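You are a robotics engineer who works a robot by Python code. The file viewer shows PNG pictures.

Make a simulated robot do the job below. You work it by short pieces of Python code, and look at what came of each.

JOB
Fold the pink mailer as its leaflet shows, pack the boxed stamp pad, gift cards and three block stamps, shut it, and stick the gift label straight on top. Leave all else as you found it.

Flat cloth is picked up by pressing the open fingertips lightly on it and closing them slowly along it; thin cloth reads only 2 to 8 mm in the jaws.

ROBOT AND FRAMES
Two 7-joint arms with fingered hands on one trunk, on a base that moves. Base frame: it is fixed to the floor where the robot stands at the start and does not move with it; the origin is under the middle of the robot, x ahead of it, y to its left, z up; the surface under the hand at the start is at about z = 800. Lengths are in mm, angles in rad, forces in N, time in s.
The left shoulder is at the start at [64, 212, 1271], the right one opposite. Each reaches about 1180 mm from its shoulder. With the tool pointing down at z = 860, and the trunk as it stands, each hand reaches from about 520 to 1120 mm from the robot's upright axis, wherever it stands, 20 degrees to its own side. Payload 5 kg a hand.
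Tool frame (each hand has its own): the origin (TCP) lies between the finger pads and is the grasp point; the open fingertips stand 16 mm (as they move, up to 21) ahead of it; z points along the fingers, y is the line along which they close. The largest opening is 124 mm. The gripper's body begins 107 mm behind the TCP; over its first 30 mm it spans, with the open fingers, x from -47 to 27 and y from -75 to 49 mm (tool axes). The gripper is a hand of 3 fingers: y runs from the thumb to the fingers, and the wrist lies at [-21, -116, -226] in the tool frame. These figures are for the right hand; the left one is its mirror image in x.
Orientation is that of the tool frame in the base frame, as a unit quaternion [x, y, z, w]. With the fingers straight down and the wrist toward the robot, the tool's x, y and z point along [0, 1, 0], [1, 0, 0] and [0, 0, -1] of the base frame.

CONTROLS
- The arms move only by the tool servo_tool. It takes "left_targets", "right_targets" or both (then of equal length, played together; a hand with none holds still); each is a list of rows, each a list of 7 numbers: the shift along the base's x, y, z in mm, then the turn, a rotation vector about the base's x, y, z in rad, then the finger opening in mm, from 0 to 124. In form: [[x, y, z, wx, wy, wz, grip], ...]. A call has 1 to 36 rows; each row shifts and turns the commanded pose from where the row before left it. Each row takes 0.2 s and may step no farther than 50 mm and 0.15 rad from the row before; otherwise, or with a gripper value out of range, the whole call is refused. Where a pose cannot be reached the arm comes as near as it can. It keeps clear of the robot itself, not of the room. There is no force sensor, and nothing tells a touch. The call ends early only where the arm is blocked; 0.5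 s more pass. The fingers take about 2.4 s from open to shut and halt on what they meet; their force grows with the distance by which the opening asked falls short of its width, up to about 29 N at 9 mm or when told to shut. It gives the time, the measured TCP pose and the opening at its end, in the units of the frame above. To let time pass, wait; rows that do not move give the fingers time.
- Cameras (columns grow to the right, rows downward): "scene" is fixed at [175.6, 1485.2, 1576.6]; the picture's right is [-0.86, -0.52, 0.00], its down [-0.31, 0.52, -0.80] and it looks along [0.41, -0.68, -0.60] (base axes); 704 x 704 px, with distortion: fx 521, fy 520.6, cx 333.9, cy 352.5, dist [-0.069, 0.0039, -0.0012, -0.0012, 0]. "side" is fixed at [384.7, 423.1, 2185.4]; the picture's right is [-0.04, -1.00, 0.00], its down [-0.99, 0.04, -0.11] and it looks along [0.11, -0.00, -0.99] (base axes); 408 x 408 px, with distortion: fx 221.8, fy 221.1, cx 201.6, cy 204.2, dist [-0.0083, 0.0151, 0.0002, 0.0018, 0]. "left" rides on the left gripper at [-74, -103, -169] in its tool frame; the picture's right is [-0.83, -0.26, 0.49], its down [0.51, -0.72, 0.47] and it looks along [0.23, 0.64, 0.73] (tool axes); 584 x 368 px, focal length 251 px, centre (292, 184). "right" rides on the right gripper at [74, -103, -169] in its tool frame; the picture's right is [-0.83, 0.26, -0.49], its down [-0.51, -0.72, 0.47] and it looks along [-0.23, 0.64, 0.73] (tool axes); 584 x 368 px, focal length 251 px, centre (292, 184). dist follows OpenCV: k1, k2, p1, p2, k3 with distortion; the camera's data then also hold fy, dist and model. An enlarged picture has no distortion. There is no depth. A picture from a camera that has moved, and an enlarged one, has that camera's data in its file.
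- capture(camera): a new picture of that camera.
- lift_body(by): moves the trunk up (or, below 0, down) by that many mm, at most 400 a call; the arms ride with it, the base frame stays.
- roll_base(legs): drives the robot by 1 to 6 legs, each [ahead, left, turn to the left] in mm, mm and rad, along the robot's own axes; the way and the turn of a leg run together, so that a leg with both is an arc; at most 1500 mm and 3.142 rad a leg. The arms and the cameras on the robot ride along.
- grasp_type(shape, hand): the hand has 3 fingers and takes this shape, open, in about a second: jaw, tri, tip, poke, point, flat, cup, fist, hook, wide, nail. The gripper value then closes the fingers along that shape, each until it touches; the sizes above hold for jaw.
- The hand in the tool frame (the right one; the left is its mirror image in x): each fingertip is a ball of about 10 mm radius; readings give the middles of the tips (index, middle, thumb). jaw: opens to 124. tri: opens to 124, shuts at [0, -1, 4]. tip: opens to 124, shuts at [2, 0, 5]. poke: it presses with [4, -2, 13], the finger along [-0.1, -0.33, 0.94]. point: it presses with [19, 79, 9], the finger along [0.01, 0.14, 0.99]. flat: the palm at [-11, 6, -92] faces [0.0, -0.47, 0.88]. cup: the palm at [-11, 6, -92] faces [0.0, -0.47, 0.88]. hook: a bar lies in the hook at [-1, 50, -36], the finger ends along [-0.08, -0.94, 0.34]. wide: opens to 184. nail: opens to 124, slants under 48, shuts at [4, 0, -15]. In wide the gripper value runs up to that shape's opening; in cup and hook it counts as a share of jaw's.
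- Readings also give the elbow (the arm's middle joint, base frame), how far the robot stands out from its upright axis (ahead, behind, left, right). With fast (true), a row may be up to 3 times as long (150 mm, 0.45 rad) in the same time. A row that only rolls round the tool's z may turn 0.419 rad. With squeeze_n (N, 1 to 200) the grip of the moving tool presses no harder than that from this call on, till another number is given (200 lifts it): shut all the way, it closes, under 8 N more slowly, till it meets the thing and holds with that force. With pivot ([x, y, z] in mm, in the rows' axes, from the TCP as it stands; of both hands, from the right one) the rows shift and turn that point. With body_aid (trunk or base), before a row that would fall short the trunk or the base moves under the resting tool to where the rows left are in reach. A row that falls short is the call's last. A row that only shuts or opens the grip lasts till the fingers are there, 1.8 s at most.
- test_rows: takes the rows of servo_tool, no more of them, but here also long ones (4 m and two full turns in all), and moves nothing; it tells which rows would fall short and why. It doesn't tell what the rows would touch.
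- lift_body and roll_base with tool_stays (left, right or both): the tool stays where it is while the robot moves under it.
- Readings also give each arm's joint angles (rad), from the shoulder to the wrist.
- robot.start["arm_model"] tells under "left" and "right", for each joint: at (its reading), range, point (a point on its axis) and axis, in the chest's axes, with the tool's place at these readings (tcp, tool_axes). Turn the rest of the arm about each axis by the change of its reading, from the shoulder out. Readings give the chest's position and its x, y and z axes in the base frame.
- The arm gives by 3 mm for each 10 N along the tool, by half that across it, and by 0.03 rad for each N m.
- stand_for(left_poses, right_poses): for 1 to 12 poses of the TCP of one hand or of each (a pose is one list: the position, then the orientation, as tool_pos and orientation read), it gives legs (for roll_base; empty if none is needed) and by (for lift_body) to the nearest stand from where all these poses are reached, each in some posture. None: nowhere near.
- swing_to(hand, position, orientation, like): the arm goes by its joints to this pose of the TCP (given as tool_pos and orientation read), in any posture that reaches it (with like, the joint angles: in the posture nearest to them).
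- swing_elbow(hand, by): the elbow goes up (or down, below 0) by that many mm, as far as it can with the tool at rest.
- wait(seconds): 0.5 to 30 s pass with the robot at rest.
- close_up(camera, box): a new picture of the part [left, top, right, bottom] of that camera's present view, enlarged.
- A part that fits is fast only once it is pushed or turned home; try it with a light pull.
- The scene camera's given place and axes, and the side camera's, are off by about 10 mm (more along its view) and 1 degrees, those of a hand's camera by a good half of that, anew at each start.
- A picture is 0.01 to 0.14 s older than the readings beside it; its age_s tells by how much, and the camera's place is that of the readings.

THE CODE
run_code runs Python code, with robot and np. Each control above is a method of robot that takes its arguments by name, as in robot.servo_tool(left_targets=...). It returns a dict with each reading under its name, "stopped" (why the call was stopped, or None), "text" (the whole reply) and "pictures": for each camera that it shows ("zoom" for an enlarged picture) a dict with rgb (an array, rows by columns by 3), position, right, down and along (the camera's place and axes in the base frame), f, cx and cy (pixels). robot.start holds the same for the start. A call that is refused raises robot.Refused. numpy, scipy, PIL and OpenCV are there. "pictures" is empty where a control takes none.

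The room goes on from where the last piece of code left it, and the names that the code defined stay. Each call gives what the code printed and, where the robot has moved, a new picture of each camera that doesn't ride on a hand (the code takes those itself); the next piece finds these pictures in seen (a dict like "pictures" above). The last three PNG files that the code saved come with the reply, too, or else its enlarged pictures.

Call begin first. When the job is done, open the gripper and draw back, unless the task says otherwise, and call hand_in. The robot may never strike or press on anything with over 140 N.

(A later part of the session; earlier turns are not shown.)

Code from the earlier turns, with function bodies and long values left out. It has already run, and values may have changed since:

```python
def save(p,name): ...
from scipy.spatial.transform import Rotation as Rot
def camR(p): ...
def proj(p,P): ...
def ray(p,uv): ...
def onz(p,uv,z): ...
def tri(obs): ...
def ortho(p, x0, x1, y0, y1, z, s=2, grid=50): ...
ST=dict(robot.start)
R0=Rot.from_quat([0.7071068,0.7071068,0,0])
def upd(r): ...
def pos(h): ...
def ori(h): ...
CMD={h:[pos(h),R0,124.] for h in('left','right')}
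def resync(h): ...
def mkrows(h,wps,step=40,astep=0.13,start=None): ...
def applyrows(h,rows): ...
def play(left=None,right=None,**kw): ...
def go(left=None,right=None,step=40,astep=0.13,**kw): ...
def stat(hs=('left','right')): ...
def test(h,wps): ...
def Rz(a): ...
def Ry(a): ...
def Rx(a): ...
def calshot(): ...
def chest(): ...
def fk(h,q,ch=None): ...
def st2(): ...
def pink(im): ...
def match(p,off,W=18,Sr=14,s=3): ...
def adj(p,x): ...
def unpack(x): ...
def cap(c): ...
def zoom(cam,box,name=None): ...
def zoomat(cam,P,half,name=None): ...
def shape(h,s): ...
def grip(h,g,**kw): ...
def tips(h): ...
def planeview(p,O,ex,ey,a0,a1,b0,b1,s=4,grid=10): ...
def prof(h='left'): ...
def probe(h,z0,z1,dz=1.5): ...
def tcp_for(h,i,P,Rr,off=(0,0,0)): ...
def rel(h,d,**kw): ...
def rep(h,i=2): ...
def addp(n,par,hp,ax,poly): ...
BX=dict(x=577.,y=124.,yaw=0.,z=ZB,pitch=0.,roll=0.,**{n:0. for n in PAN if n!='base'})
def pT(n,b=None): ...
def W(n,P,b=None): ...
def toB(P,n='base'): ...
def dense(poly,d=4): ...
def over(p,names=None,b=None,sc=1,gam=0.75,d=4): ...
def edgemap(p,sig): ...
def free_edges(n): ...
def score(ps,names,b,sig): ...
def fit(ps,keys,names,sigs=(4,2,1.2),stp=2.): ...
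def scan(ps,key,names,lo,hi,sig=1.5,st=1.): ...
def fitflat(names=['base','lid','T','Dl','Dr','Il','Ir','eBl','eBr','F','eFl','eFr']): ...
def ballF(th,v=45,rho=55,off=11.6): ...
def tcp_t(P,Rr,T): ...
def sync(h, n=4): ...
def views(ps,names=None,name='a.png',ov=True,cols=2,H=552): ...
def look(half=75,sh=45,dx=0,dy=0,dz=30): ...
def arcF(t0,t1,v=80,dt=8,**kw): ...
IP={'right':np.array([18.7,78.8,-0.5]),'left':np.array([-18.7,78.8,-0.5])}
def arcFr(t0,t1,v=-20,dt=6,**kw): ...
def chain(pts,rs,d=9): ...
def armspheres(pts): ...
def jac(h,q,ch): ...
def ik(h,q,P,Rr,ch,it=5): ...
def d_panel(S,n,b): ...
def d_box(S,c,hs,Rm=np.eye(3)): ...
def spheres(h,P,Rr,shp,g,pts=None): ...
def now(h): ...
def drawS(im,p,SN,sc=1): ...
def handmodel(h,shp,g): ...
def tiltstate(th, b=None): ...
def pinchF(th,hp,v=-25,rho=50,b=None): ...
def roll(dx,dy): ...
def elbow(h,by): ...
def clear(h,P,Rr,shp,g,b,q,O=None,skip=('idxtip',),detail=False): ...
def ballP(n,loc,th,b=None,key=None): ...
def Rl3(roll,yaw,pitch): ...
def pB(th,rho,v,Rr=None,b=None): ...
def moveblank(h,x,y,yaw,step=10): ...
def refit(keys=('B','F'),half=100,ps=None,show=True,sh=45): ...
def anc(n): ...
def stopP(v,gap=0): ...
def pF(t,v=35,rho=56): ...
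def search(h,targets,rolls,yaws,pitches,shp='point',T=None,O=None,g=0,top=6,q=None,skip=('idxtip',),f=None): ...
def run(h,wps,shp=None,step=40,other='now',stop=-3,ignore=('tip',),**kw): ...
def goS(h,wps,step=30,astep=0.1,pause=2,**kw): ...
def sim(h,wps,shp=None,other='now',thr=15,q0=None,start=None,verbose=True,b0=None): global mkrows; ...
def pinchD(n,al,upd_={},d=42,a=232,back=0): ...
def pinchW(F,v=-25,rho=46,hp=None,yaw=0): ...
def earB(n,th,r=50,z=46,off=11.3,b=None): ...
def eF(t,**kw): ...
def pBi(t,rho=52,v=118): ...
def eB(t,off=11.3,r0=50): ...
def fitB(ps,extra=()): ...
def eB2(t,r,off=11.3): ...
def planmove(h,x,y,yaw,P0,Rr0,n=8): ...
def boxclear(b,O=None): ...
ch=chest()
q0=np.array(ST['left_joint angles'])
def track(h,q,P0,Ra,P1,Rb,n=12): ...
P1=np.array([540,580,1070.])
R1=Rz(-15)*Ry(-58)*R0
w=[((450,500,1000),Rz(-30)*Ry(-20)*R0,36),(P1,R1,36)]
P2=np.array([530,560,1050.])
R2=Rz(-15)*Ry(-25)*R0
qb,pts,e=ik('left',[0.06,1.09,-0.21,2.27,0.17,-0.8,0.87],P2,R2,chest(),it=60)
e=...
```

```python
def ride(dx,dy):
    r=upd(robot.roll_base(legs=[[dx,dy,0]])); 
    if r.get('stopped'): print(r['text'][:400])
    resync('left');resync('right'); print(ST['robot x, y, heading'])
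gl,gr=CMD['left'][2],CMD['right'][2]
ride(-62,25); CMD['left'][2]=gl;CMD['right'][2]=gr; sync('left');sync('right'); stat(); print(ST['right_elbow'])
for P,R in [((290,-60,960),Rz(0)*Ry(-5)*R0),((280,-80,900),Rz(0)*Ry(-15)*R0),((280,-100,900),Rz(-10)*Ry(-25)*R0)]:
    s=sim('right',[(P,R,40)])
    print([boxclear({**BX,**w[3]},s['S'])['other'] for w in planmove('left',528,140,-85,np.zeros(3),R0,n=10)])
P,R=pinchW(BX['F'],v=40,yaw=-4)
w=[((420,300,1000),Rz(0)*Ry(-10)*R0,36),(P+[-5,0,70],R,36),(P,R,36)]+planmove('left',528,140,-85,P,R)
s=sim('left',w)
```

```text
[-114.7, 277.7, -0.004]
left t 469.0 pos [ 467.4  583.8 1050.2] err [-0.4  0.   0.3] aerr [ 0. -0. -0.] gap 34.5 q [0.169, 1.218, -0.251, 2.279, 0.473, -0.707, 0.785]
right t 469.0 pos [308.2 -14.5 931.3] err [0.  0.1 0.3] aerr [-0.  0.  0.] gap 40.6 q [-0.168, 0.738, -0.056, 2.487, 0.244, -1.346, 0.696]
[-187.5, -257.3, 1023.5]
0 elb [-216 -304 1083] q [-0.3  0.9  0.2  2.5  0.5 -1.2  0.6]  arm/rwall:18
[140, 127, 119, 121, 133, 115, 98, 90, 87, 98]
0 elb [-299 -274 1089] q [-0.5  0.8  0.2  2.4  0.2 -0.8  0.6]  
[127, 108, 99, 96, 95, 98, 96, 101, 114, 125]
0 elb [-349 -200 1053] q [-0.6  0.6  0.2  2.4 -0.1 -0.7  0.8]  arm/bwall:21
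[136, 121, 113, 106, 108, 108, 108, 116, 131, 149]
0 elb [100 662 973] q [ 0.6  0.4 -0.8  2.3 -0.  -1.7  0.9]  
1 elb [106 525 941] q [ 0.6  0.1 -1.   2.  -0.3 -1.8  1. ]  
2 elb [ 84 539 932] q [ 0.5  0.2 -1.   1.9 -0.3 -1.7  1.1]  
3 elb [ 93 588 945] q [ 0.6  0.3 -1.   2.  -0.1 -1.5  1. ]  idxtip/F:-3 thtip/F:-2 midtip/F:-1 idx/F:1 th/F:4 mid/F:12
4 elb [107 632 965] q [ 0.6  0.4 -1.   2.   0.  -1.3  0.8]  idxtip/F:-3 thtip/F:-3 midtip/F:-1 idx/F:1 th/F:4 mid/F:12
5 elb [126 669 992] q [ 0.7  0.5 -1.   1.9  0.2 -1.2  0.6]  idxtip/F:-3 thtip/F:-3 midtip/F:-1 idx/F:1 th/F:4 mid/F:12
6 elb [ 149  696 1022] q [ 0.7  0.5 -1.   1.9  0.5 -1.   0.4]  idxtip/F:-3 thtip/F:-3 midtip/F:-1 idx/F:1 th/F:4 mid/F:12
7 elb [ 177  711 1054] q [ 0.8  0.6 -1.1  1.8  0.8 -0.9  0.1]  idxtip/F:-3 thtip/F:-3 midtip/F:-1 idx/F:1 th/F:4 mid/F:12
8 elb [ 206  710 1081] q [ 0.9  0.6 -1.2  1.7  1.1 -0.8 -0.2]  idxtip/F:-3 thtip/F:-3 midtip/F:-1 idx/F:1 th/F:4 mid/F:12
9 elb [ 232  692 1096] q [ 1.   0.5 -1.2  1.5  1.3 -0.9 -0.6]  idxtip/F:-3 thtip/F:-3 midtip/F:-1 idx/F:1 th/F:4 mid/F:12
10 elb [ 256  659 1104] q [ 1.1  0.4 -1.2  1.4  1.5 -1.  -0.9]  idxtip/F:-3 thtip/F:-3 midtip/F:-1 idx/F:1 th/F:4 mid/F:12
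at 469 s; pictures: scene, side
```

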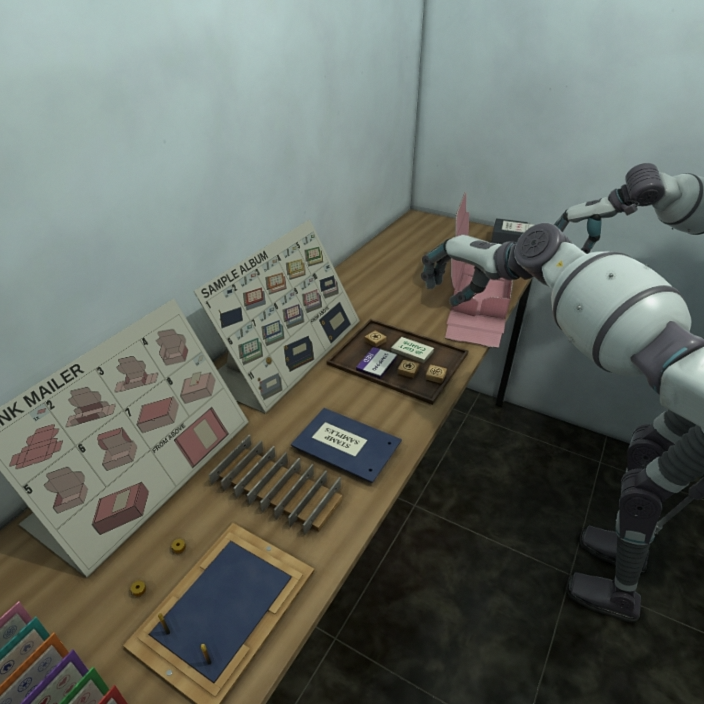

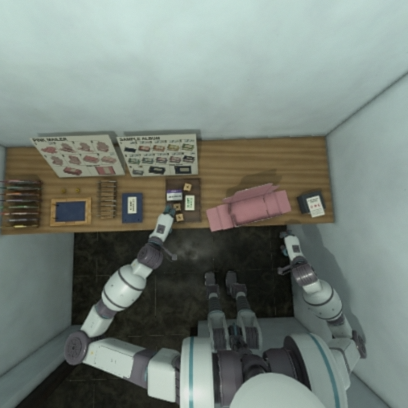

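```python
wr=[((295,-45,915),Rz(-5)*Ry(-10)*R0,40)]
s=sim('right',wr); print([boxclear({**BX,**w[3]},s['S'])['other'] for w in planmove('left',528,140,-85,np.zeros(3),R0,n=10)])
P,R=pinchW(BX['F'],v=35,yaw=-4)
w=[((420,300,1000),Rz(0)*Ry(-10)*R0,44),(P+[-8,0,65],R,44)]
print(test('left',w+[(P,R,44)])[:60],test('right',wr)[:60])
go(right=wr); goS('left',w); stat()
ps=refit(keys=('F',))
```

```text
0 elb [-244 -262 1046] q [-0.3  0.7  0.   2.5  0.2 -1.1  0.7]  
[110, 93, 80, 80, 94, 103, 90, 81, 76, 86]
every row is in reach
left fingertips at the last pose, as n every row is in reach
right fingertips at the last pose, as 
left t 474.3 pos [409.6 156.5 916.2] err [ 0.3  1.1 -0. ] aerr [ 0.004 -0.001  0.004] gap 42.0 q [0.569, 0.133, -0.99, 2.011, -0.271, -1.794, 1.045]
right t 474.3 pos [293.5 -43.4 916.9] err [-1.5  1.6  1.9] aerr [ 0.    -0.003  0.001] gap 40.6 q [-0.351, 0.712, 0.065, 2.477, 0.183, -1.136, 0.661]
{'x': np.float64(500.6), 'y': np.float64(137.8), 'yaw': np.float64(12.1)} score 2.62
F 87.0 [(87.0, 2.5), (96.0, 1.64), (106.0, 1.56)]
at 474 s; pictures: scene, side, a.png
```

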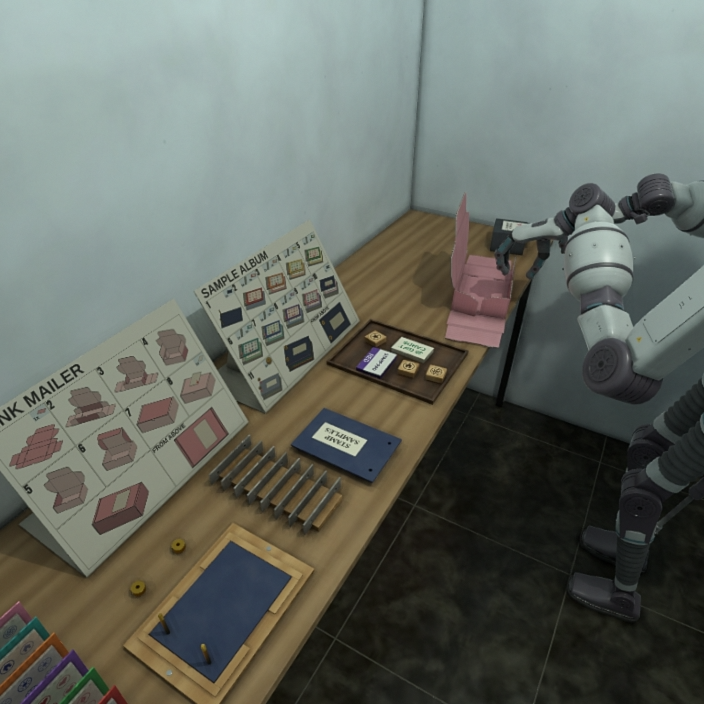

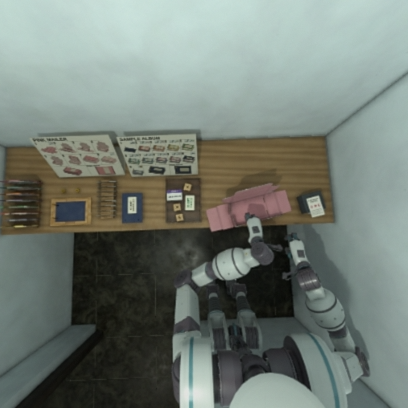

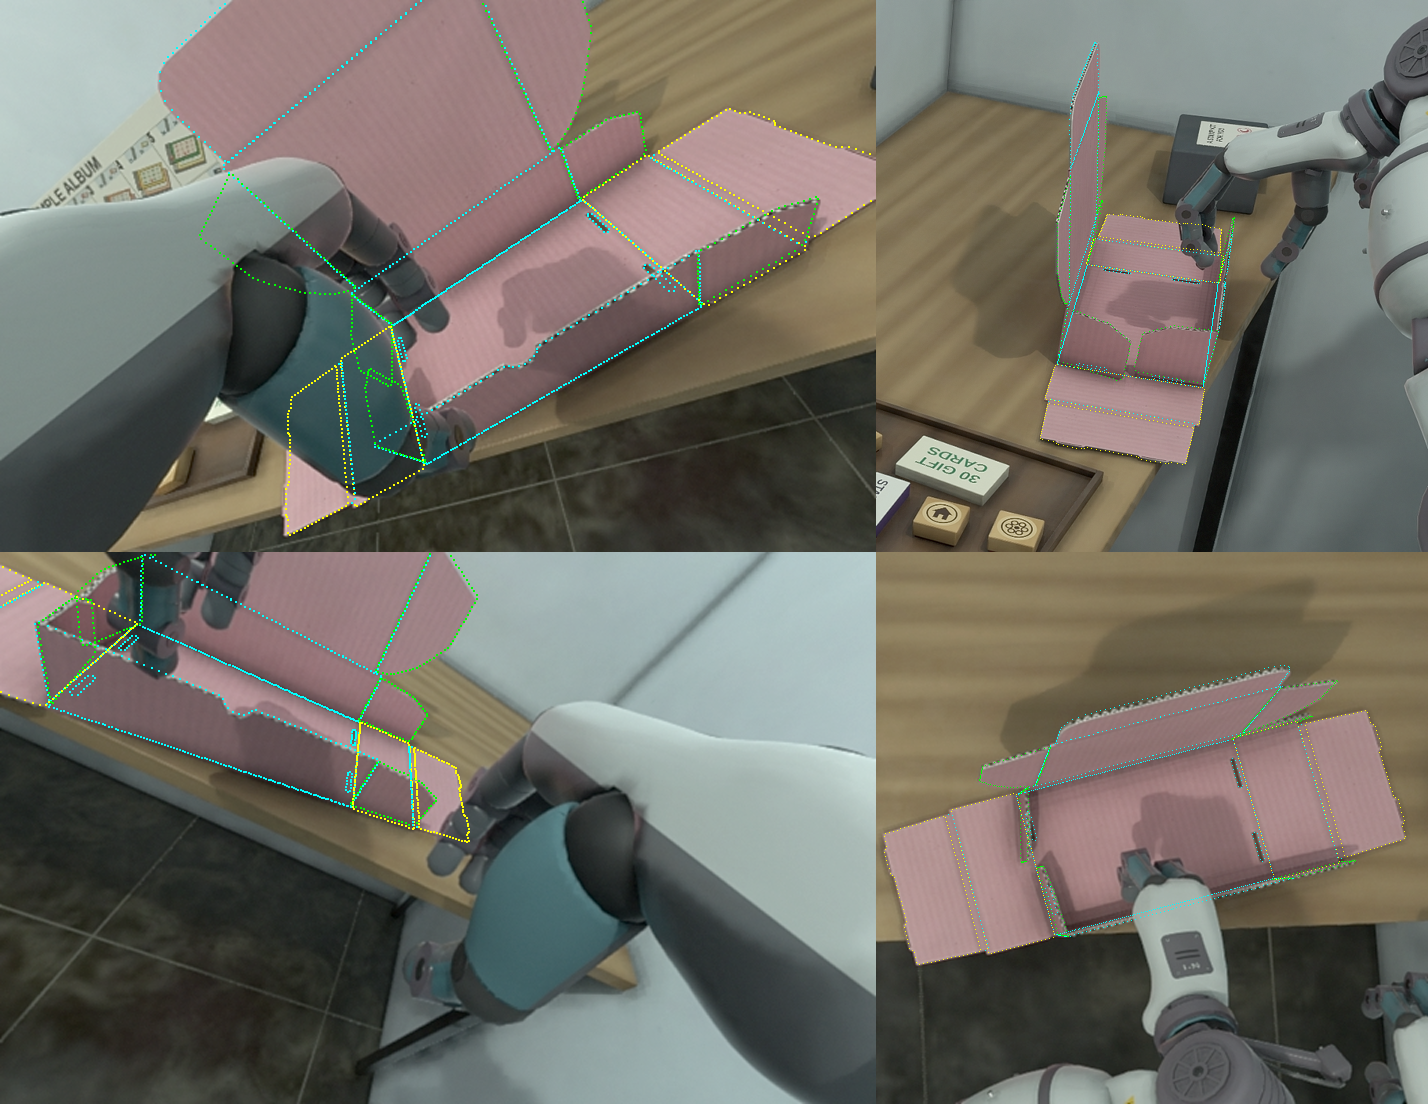

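```python
P,R=pinchW(BX['F'],v=35,yaw=-4)
goS('left',[(P,R,40)],step=20); grip('left',0,squeeze_n=10); print(ST['left_finger_gap']); rel('left',[0,0,1.5])
x0,y0,a0=BX['x'],BX['y'],BX['yaw']
print(moveblank('left',(x0+528)/2+4,(y0+140)/2,(a0-85)/2)); stat()
ps=refit(keys=('F',))
```

```text
0.0
0 elb [ 153  689 1018] q [ 0.7  0.5 -1.   1.9  0.5 -1.1  0.4]  thtip/F:-9 idxtip/F:-3 th/F:-2 midtip/F:-1 idx/F:1 mid/F:12
True
left t 482.6 pos [477.1 215.2 854. ] err [-0.1  2.5  1.2] aerr [ 0.005 -0.     0.007] gap 0.2 q [0.745, 0.496, -1.025, 1.878, 0.48, -1.063, 0.412]
right t 482.6 pos [294.8 -43.9 916.8] err [-0.2  1.1  1.8] aerr [ 0.002 -0.004 -0.002] gap 40.6 q [-0.351, 0.712, 0.065, 2.477, 0.183, -1.134, 0.661]
{'x': np.float64(518.0), 'y': np.float64(139.6), 'yaw': np.float64(-36.3)} score 2.485
F 87.0 [(87.0, 2.17), (70.0, 1.38), (105.0, 1.27)]
at 483 s; pictures: scene, side, a.png
```

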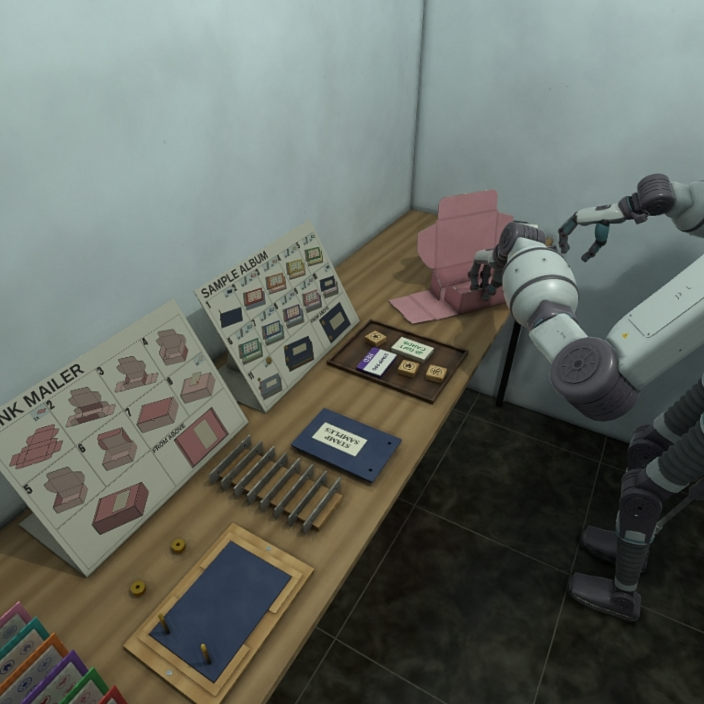

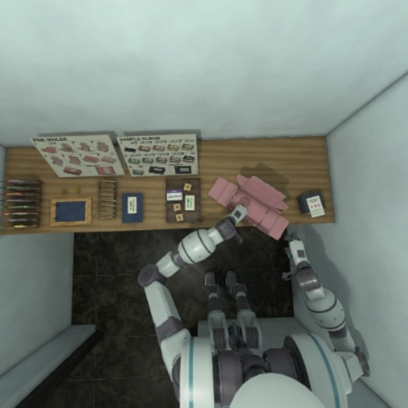

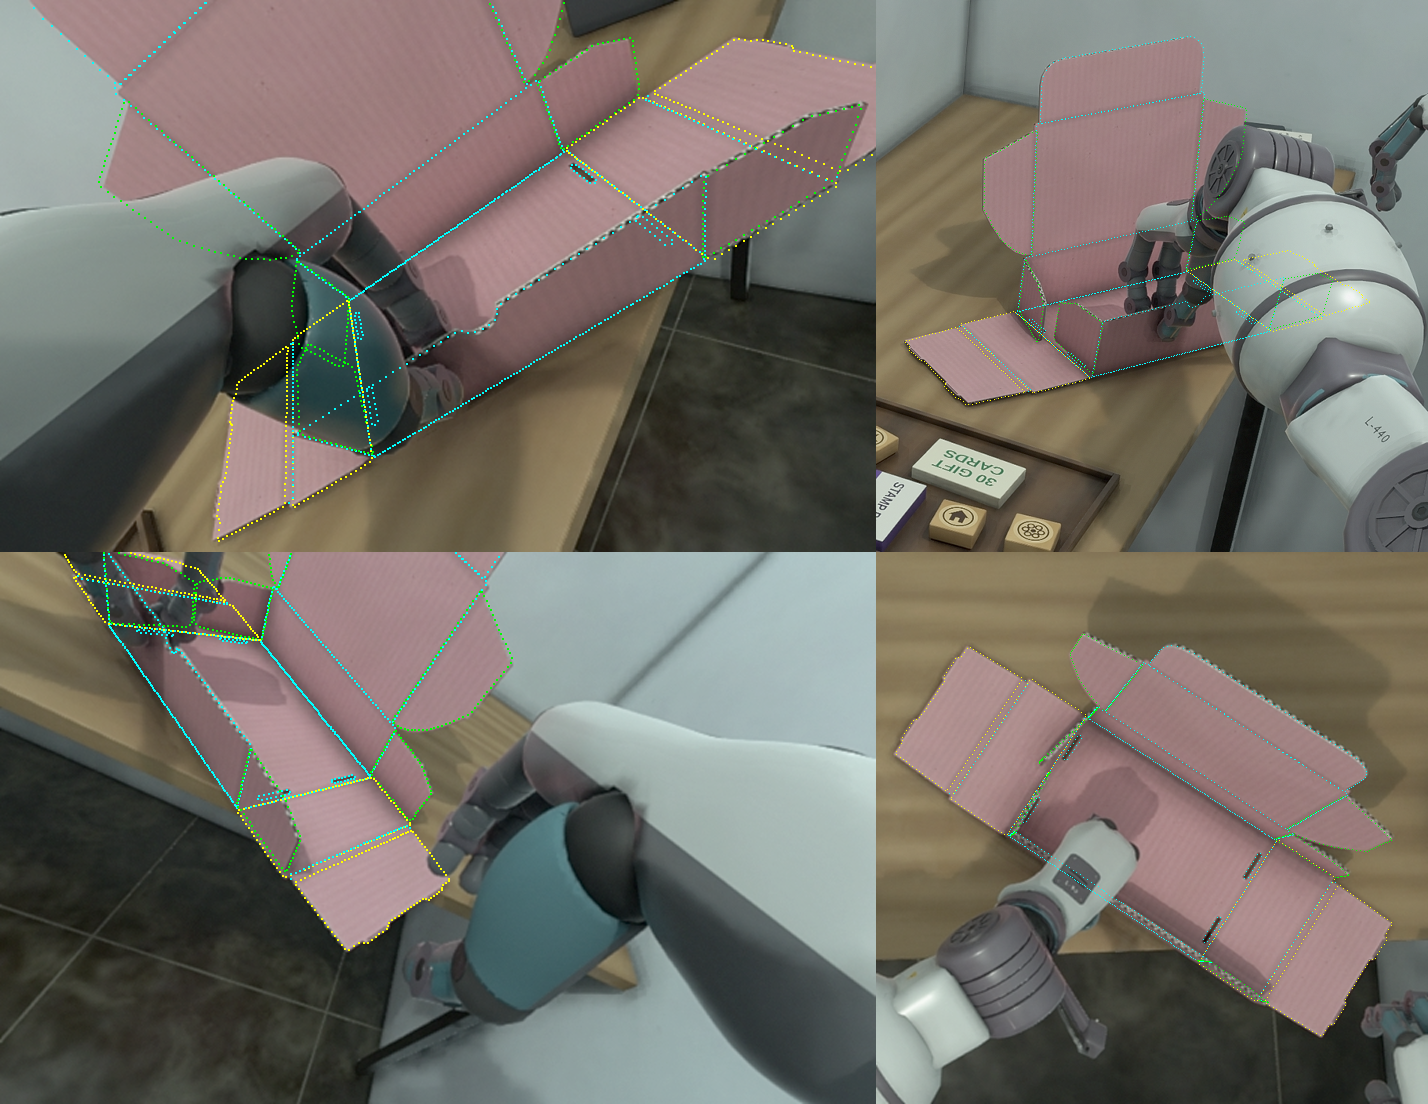

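```python
print(moveblank('left',545,150,-86)); rel('left',[0,0,-1.5]); stat()
ps=refit(keys=('F',),show=False); fitB(ps); views(ps)
```

```text
0 elb [ 261  651 1104] q [ 1.1  0.4 -1.1  1.3  1.5 -1.1 -1. ]  thtip/F:-10 th/F:-3 idxtip/F:-2 midtip/F:-1 idx/F:2 mid/F:12
True
left t 487.4 pos [574.8 230.  852.8] err [0.4 1.6 1.5] aerr [ 0.003 -0.004  0.003] gap 0.0 q [1.056, 0.414, -1.112, 1.318, 1.525, -1.063, -0.969]
right t 487.4 pos [294.5 -44.1 916.5] err [-0.5  0.9  1.5] aerr [ 0.002 -0.004 -0.002] gap 40.6 q [-0.353, 0.712, 0.065, 2.477, 0.183, -1.134, 0.661]
{'x': np.float64(544.1), 'y': np.float64(152.4), 'yaw': np.float64(-87.0)} score 2.527
F 86.0 [(86.0, 2.0), (84.0, 1.98), (75.0, 1.42)]
{'x': np.float64(544.1), 'y': np.float64(152.4), 'yaw': np.float64(-87.0)} score 2.527
{'B': np.float64(91.9), 'lid': np.float64(-8.7)} score 1.649
at 487 s; pictures: scene, side, a.png
```

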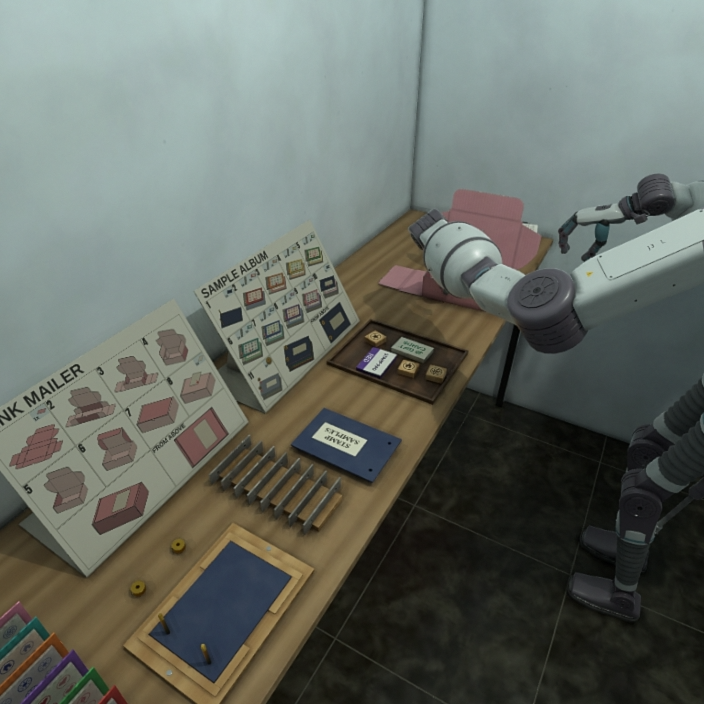

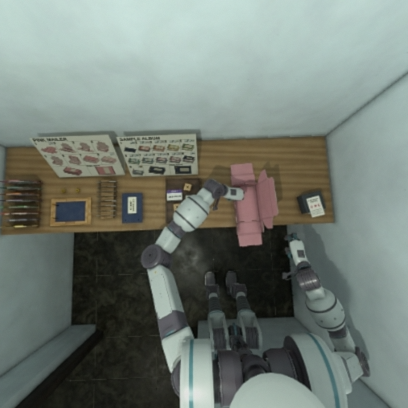

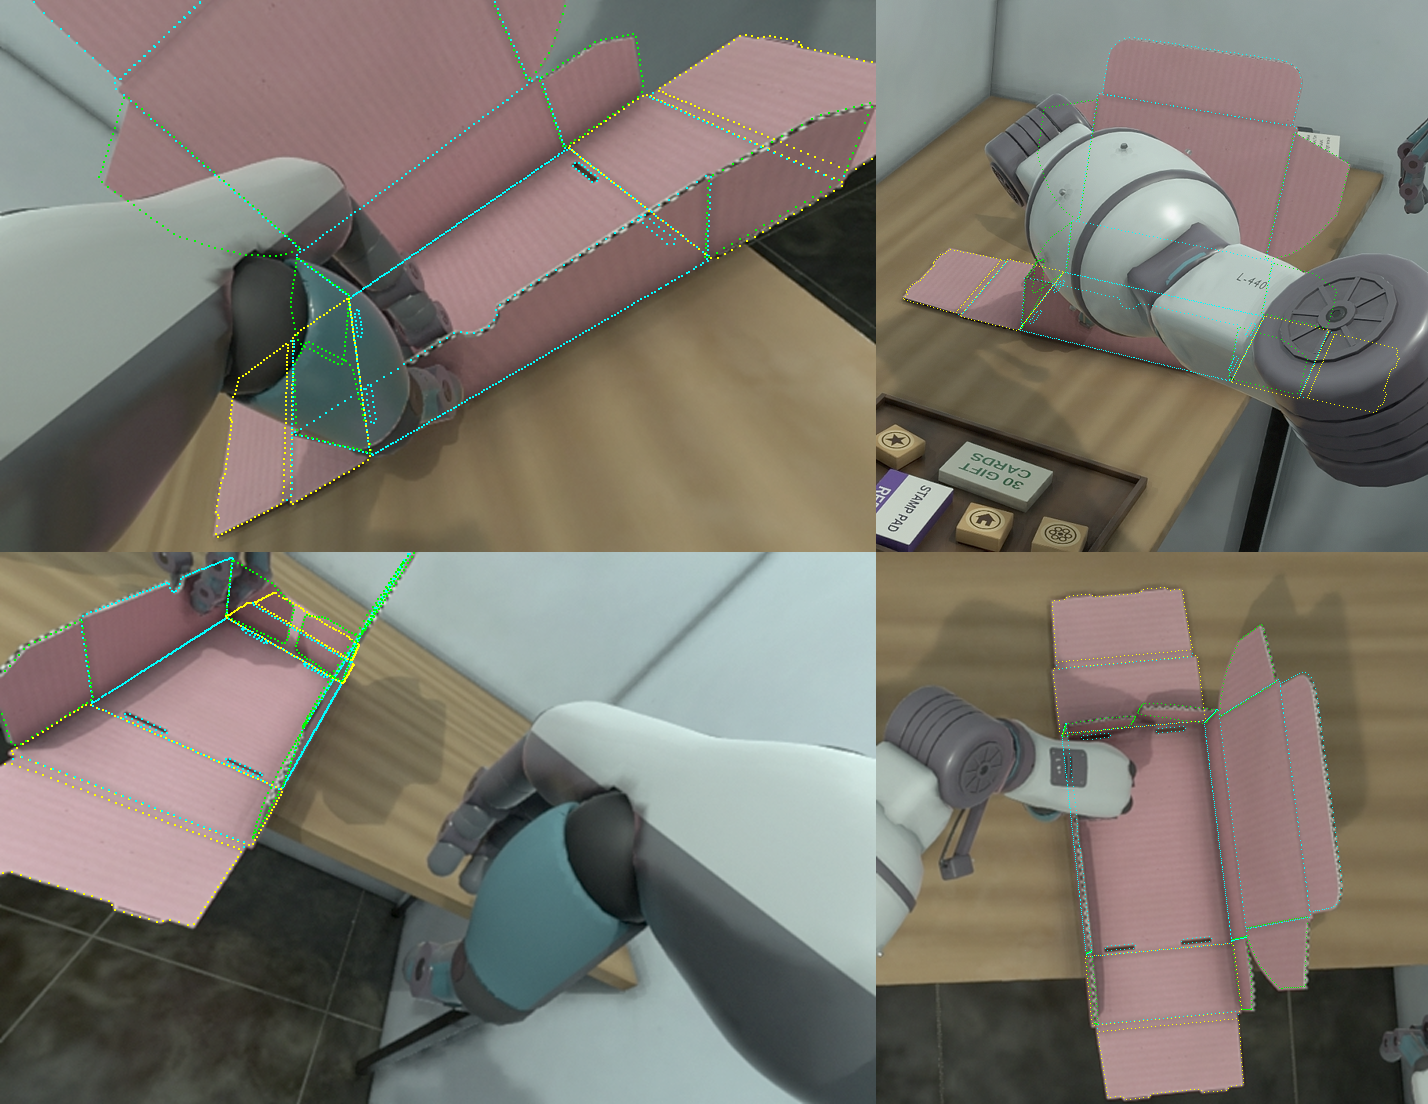

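```python
def eFR(t,**kw):
    Rr=Rl3(-5,52+np.clip(t,0,130)*0.25,-24); return (tcp_t(earB('eFr',t,**kw),Rr,IP['right']),Rr,0,{'eFr':max(t,0)})
def eBR(t,off=11.3,r0=50):
    tt=np.clip(t,0,130); Rr=Rl3(20-tt*0.05,90-tt*0.11,-8); return (tcp_t(earB('eBr',t,r=r0+tt*0.07,z=17,off=off),Rr,IP['right']),Rr,0,{'eBr':max(t,0)})
a=eBR(-20); print(a[0], a[0]+a[1].apply(IP['right']))
w=[(a[0]+[-30,-20,50],a[1],0),a]+[eBR(t) for t in (0,20,40,60,80,100,120)]
s=sim('right',w,shp='point')
print()
a=eFR(-20)
w2=[eBR(60,off=30),(a[0]+[-40,-60,70],a[1],0),(a[0]+[-10,0,60],a[1],0),a]+[eFR(t) for t in (0,20,40,60,80,100,120)]
s=sim('right',w2,shp='point',q0=s['q'],start=s['st'],b0={**BX,'eBr':80})
```

```text
[317.90576981  25.81976974 803.16545243] [395.04085509  43.56433434 820.33196187]
0 elb [-258 -271 1064] q [-0.4  0.8  0.   2.3  0.6 -0.7  0.6]  
1 elb [-231 -243 1025] q [-0.3  0.7 -0.1  2.2  0.5 -0.7  0.6]  idxtip/table:11
2 elb [-237 -231 1017] q [-0.3  0.7 -0.1  2.2  0.5 -0.7  0.6]  idxtip/eBr:-0 idx/eBr:7 idxtip/Sr:10 idxtip/table:13
3 elb [-244 -200  996] q [-0.3  0.6 -0.1  2.2  0.4 -0.8  0.6]  idxtip/eBr:-1 idxtip/Sr:7 idx/eBr:7
4 elb [-242 -169  975] q [-0.3  0.5 -0.2  2.2  0.3 -0.9  0.6]  idxtip/eBr:-1 idxtip/Sr:6 idx/eBr:8 idxtip/table:14
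5 elb [-232 -139  955] q [-0.2  0.5 -0.2  2.2  0.2 -1.   0.6]  idxtip/eBr:-1 idxtip/Sr:6 idx/eBr:8 idxtip/table:8
6 elb [-216 -112  939] q [-0.2  0.4 -0.2  2.2  0.1 -1.   0.7]  idxtip/eBr:-1 idxtip/Sr:5 idx/eBr:7 idxtip/table:7 idxtip/base:13
7 elb [-197  -90  926] q [-0.1  0.3 -0.2  2.2  0.  -1.1  0.7]  idxtip/eBr:-1 idx/eBr:5 idxtip/base:5 idxtip/Sr:5 idxtip/table:7 mid/Dr:13
8 elb [-176  -73  916] q [-0.1  0.3 -0.2  2.2  0.  -1.1  0.7]  idxtip/eBr:-1 idx/eBr:2 palm/Dr:3 mid/Dr:4 idxtip/base:5 idxtip/table:7 idxtip/Sr:10

0 elb [-249 -148  966] q [-0.3  0.5 -0.2  2.3  0.2 -0.9  0.6]  idx/eBr:-11 idxtip/eBr:-10 mid/Dr:4 idxtip/base:5 idxtip/Sr:5 thtip/eBr:6 palm/Dr:7 idxtip/table:7 idxtip/Mr:14
1 elb [-313  181  955] q [-0.4 -0.2 -0.5  2.2 -1.4 -1.1  1. ]  idxtip/Sr:13 idxtip/eBr:14
2 elb [-277  220  951] q [-0.3 -0.3 -0.6  2.1 -1.4 -1.2  1. ]  
3 elb [-266  205  941] q [-0.3 -0.3 -0.5  2.  -1.4 -1.1  1.1]  
4 elb [-275  195  942] q [-0.3 -0.2 -0.5  2.  -1.4 -1.1  1.1]  idxtip/eFr:-0 idx/eFr:5
5 elb [-287  162  938] q [-0.3 -0.2 -0.5  2.1 -1.3 -1.1  1. ]  idxtip/eFr:-1 idx/eFr:6
6 elb [-289  127  932] q [-0.3 -0.1 -0.5  2.1 -1.2 -1.   0.9]  idxtip/eFr:-1 idx/eFr:8
7 elb [-283   90  926] q [-0.3 -0.  -0.4  2.2 -1.  -1.   0.8]  idxtip/eFr:-1 idx/eFr:9
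8 elb [-267   52  920] q [-0.3  0.1 -0.4  2.2 -0.9 -0.9  0.8]  idxtip/eFr:-1 idx/eFr:10
9 elb [-246   15  915] q [-0.2  0.1 -0.4  2.2 -0.7 -0.9  0.7]  idxtip/eFr:-1 idx/eFr:10
10 elb [-221  -19  913] q [-0.2  0.2 -0.4  2.2 -0.6 -0.9  0.6]  idxtip/eFr:-1 idx/eFr:8
at 487 s; pictures: none, as the robot has not moved
```

```python
tg=[(earB('eFr',t),{**BX,'eFr':max(t,0),'eBr':80}) for t in (0,30,60,90,120)]
search('right',tg,(-20,-12,-5),(80,90,100,110),(-10,-20,-30),O=now('left'),top=12)
def eFR(t,**kw):
    Rr=Rl3(-10,95,-18); return (tcp_t(earB('eFr',t,**kw),Rr,IP['right']),Rr,0,{'eFr':max(t,0)})
a=eFR(-20)
w2=[(a[0]+[-40,-60,70],a[1],0),(a[0]+[-10,0,60],a[1],0),a]+[eFR(t) for t in (0,20,40,60,80,100,120)]
s=sim('right',w2,shp='point',b0={**BX,'eBr':80})
```

```text
(4.2, -20, 80, -20, 'eFr', 'idx')
(3.9, -20, 80, -30, 'eFr', 'idx')
(3.2, -20, 80, -10, 'eFr', 'idx')
(3.1, -20, 90, -10, 'eFr', 'idx')
(2.8, -20, 90, -20, 'eFr', 'idx')
(2.4, -12, 80, -20, 'eFr', 'idx')
(2.3, -12, 80, -30, 'eFr', 'idx')
(2.2, -12, 80, -10, 'eFr', 'idx')
(2.2, -20, 100, -10, 'eFr', 'idx')
(2.1, -20, 90, -30, 'eFr', 'idx')
(1.4, -20, 100, -20, 'eFr', 'idx')
(1.2, -20, 110, -10, 'eFr', 'idx')
0 elb [-228 -132  951] q [-0.2  0.5 -0.5  2.5 -0.4 -1.2  0.5] IKERR 0.014 
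1 elb [-191  -69  918] q [-0.1  0.3 -0.6  2.4 -0.5 -1.2  0.5]  
2 elb [-200  -74  921] q [-0.1  0.3 -0.6  2.3 -0.5 -1.1  0.5]  idx/eFr:15
3 elb [-208  -90  928] q [-0.1  0.4 -0.6  2.3 -0.5 -1.1  0.5]  idxtip/eFr:-1 idx/eFr:-0
4 elb [-210 -106  935] q [-0.1  0.4 -0.5  2.3 -0.4 -1.1  0.5]  idxtip/eFr:-0 idx/eFr:1
5 elb [-207 -121  940] q [-0.1  0.4 -0.5  2.3 -0.4 -1.1  0.5]  idxtip/eFr:-1 idx/eFr:4
6 elb [-198 -132  943] q [-0.1  0.5 -0.5  2.3 -0.4 -1.1  0.5]  idxtip/eFr:-1 idx/eFr:6
7 elb [-184 -137  943] q [-0.1  0.5 -0.5  2.3 -0.3 -1.1  0.5]  idxtip/eFr:-1 idx/eFr:7
8 elb [-168 -138  940] q [-0.1  0.5 -0.5  2.3 -0.3 -1.1  0.5]  idxtip/eFr:-1 idx/eFr:8
9 elb [-152 -132  935] q [-0.   0.5 -0.5  2.2 -0.3 -1.1  0.5]  idxtip/eFr:-1 idx/eFr:7
at 487 s; pictures: none, as the robot has not moved
```

```python
shape('right','point'); print(CMD['right'][2], ST['right_fingertips'])
g=CMD['right'][2]
def eBR(t,off=11.3,r0=48):
    tt=np.clip(t,0,130); Rr=Rl3(20-tt*0.05,90-tt*0.11,-8); return (tcp_t(earB('eBr',t,r=r0+tt*0.07,z=17,off=off),Rr,IP['right']),Rr,g,{'eBr':max(t,0)})
a=eBR(-18)
w=[(a[0]+[-20,-25,50],a[1],g),a[:3]]
print(test('right',w)[:50]); goS('right',w); stat()
ps=refit(keys=('eBr','eFr'))
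```

```text
0.2 [[19.1, 80.1, -1.4], [-14.1, -8.3, -63.5], [22.5, 39.5, -32.6]]
every row is in reach
right fingertips at the last
left t 491.2 pos [576.2 229.7 850.4] err [ 1.8  1.3 -0.9] aerr [ 0.003 -0.004  0.003] gap 0.0 q [1.054, 0.412, -1.112, 1.316, 1.525, -1.061, -0.97]
right t 491.2 pos [317.1  29.1 802.9] err [-1.7  1.1 -0.2] aerr [-0.001  0.002 -0.   ] gap 0.2 q [-0.283, 0.693, -0.094, 2.178, 0.503, -0.73, 0.559]
{'x': np.float64(542.7), 'y': np.float64(152.4), 'yaw': np.float64(-87.5)} score 2.35
eBr -2.0 [(-2.0, 2.64), (-16.0, 1.97), (-19.0, 1.96)]
eFr -3.0 [(-3.0, 2.29), (-1.0, 2.28), (8.0, 1.25)]
at 491 s; pictures: scene, side, a.png
```

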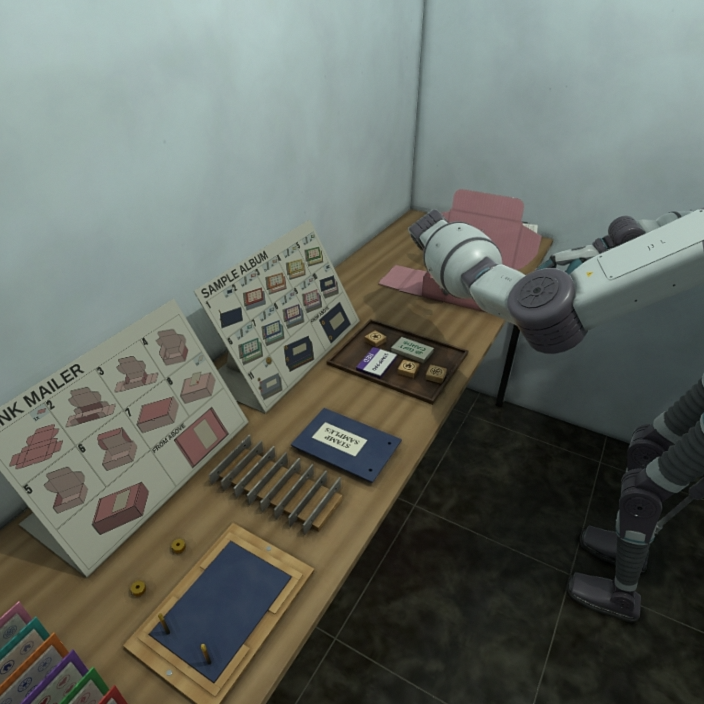

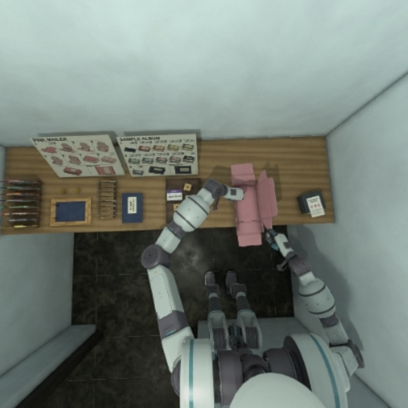

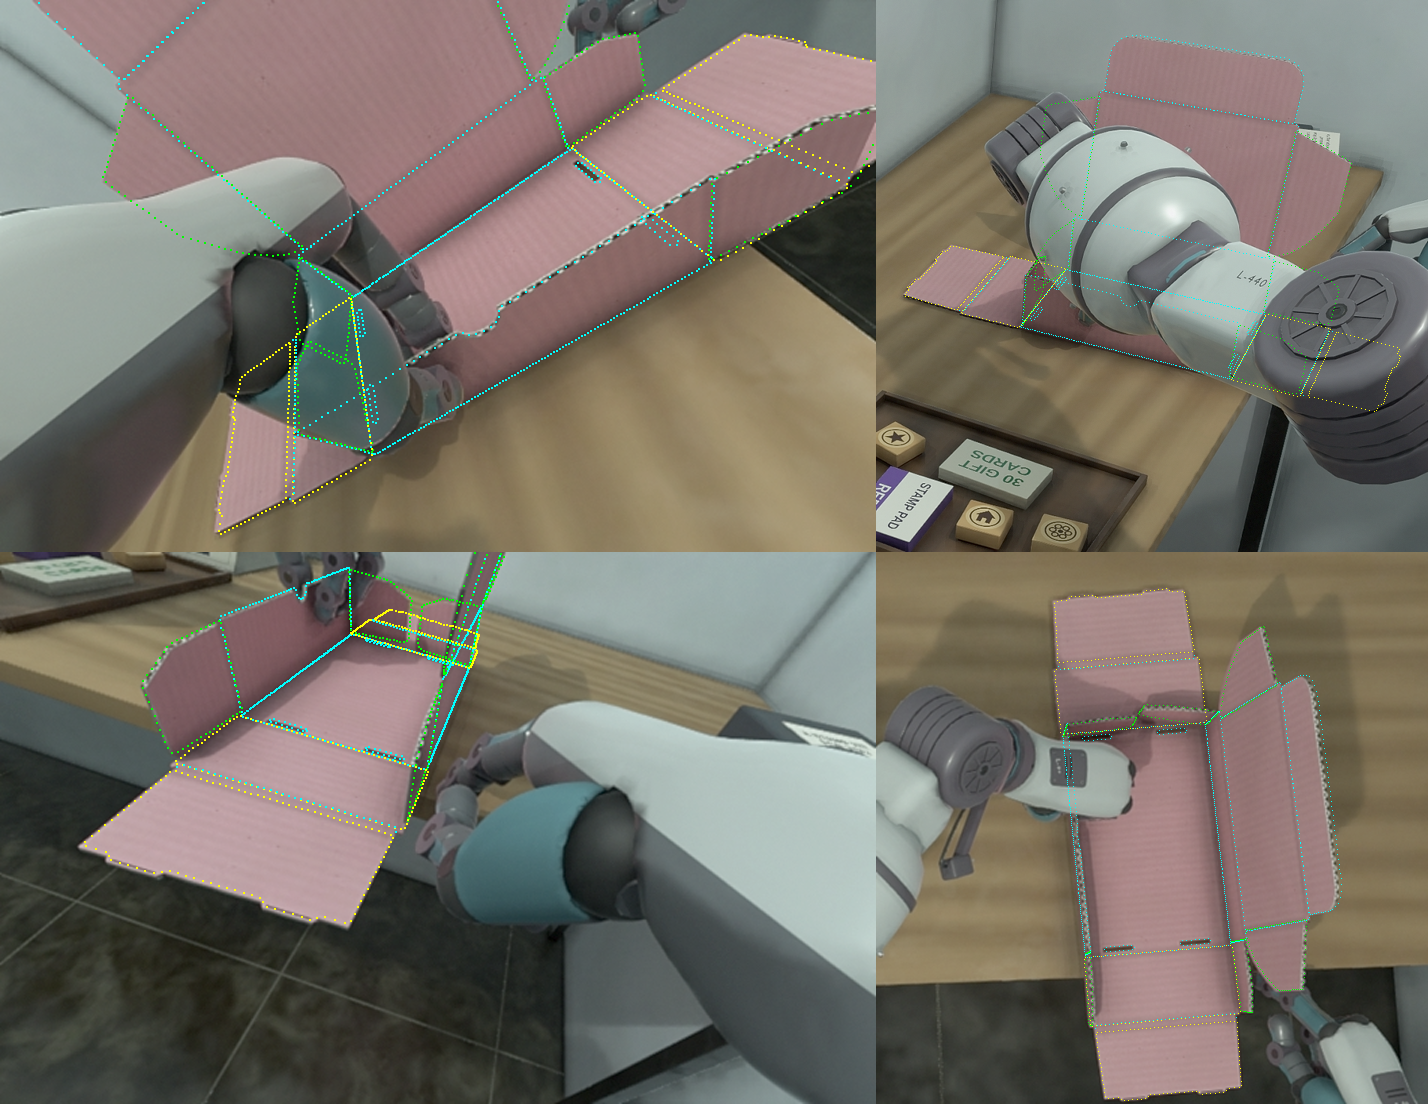

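```python
grip('left',0,squeeze_n=25)
go(right=[eBR(t)[:3] for t in range(-10,55,5)]); rep('right',0)
BX['eBr']=45
ps=look(half=100,dz=50); fit(ps,['x','y','yaw'],['base','Il','Ir','Sl','Sr']); scan(ps,'eBr',['eBr'],0,70); fitB(ps); views(ps)
```

```text
[312.3  94.2 804. ] err [-1.1  0.4 -0. ] tip [388.9 105.4 818.7] [19.1, 77.5, -1.0]
{'x': np.float64(538.6), 'y': np.float64(158.2), 'yaw': np.float64(-92.5)} score 2.245
eBr 42.0 [(42.0, 2.17), (47.0, 2.05), (7.0, 1.66)]
{'x': np.float64(538.6), 'y': np.float64(158.3), 'yaw': np.float64(-92.5)} score 2.245
{'B': np.float64(92.6), 'lid': np.float64(-9.0)} score 1.69
at 495 s; pictures: scene, side, a.png
```

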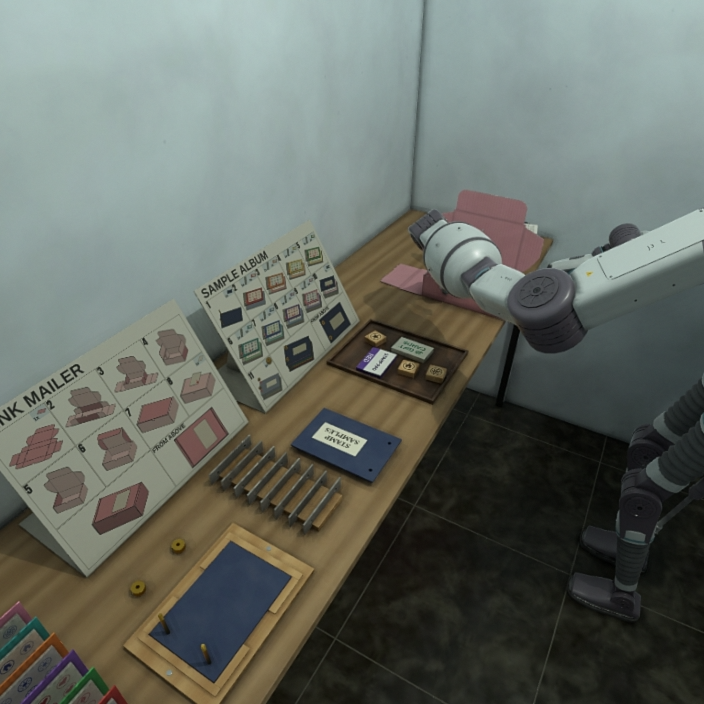

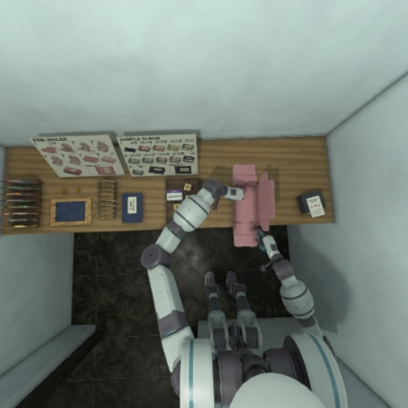

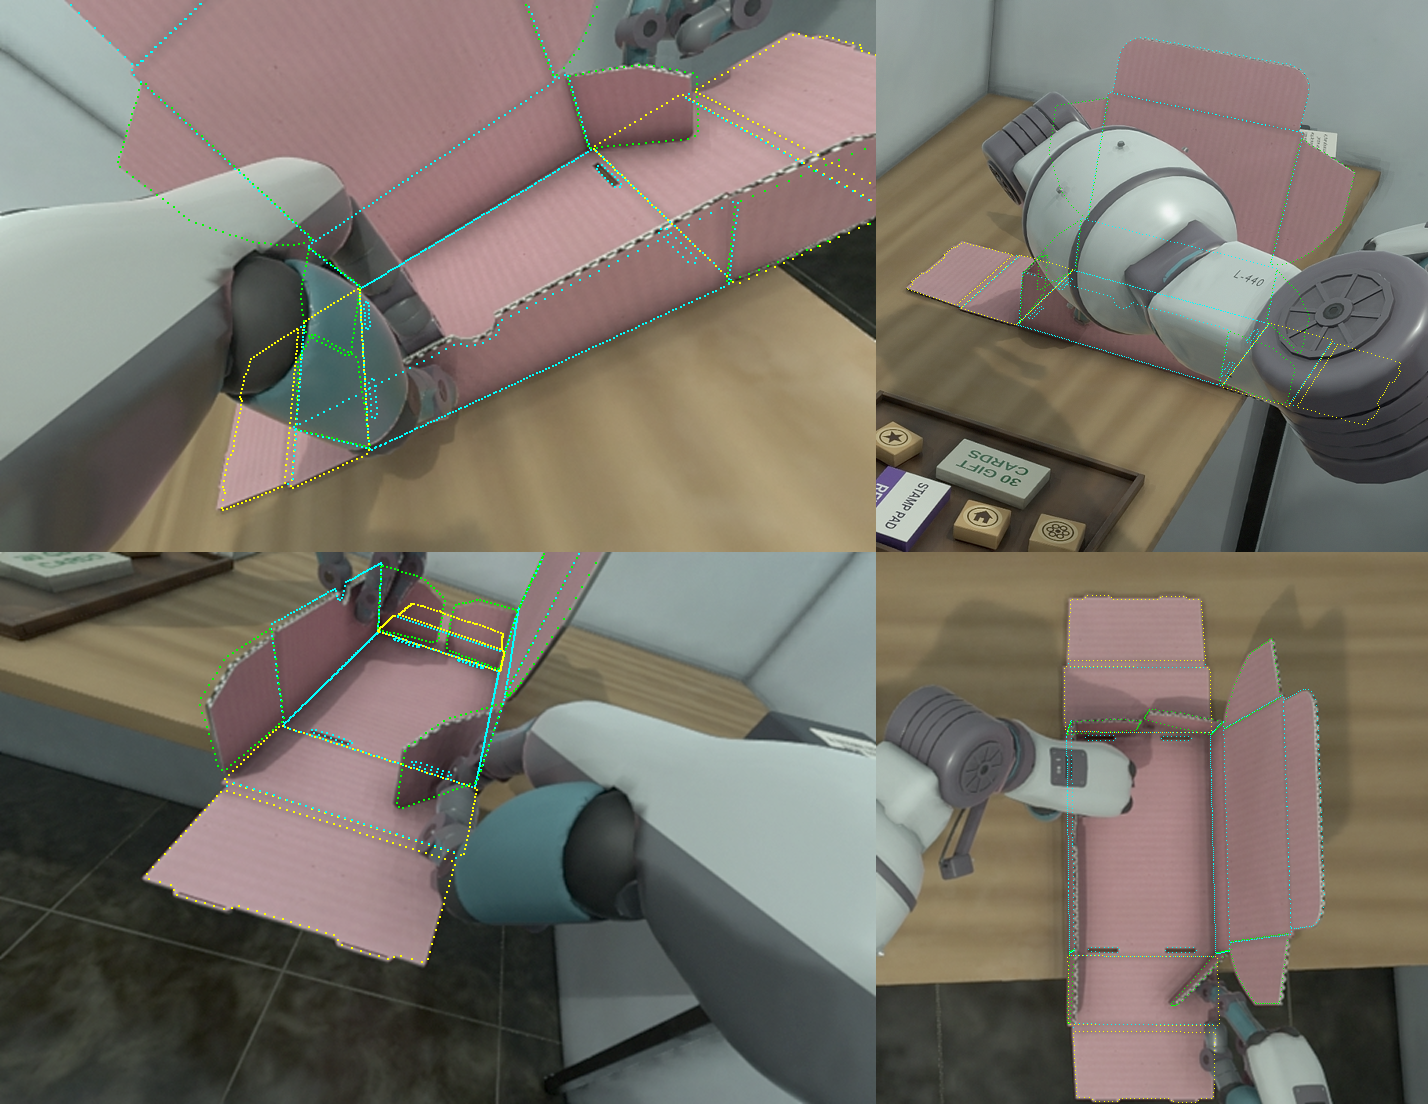

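```python
print(toB(tips('right')[0],'eBr'))
go(right=[eBR(t,r0=44)[:3] for t in range(50,96,5)]); rep('right',0)
BX['eBr']=90
ps=look(half=100,dz=50); fit(ps,['x','y','yaw'],['base','Il','Ir','Sl','Sr']); scan(ps,'eBr',['eBr'],60,110); scan(ps,'F',['F','eFl','eFr'],80,100); fitB(ps); views(ps);print(toB(tips('right')[0],'eBr'))
```

```text
[  90.59719833 -147.07339817  -13.8400668 ]
[339.4 144.5 804.9] err [-0.2 -0.1  0.5] tip [418.5 142.8 817.6] [19.4, 77.9, -0.1]
{'x': np.float64(535.7), 'y': np.float64(157.4), 'yaw': np.float64(-91.6)} score 2.033
eBr 100.0 [(100.0, 2.1), (93.0, 1.93), (89.0, 1.9)]
F 91.0 [(91.0, 1.96), (98.0, 1.53), (96.0, 1.53)]
{'x': np.float64(535.7), 'y': np.float64(157.4), 'yaw': np.float64(-91.6)} score 2.033
{'B': np.float64(93.1), 'lid': np.float64(-9.4)} score 1.524
[  91.84303836 -164.7403201   -14.64636037]
at 498 s; pictures: scene, side, a.png
```

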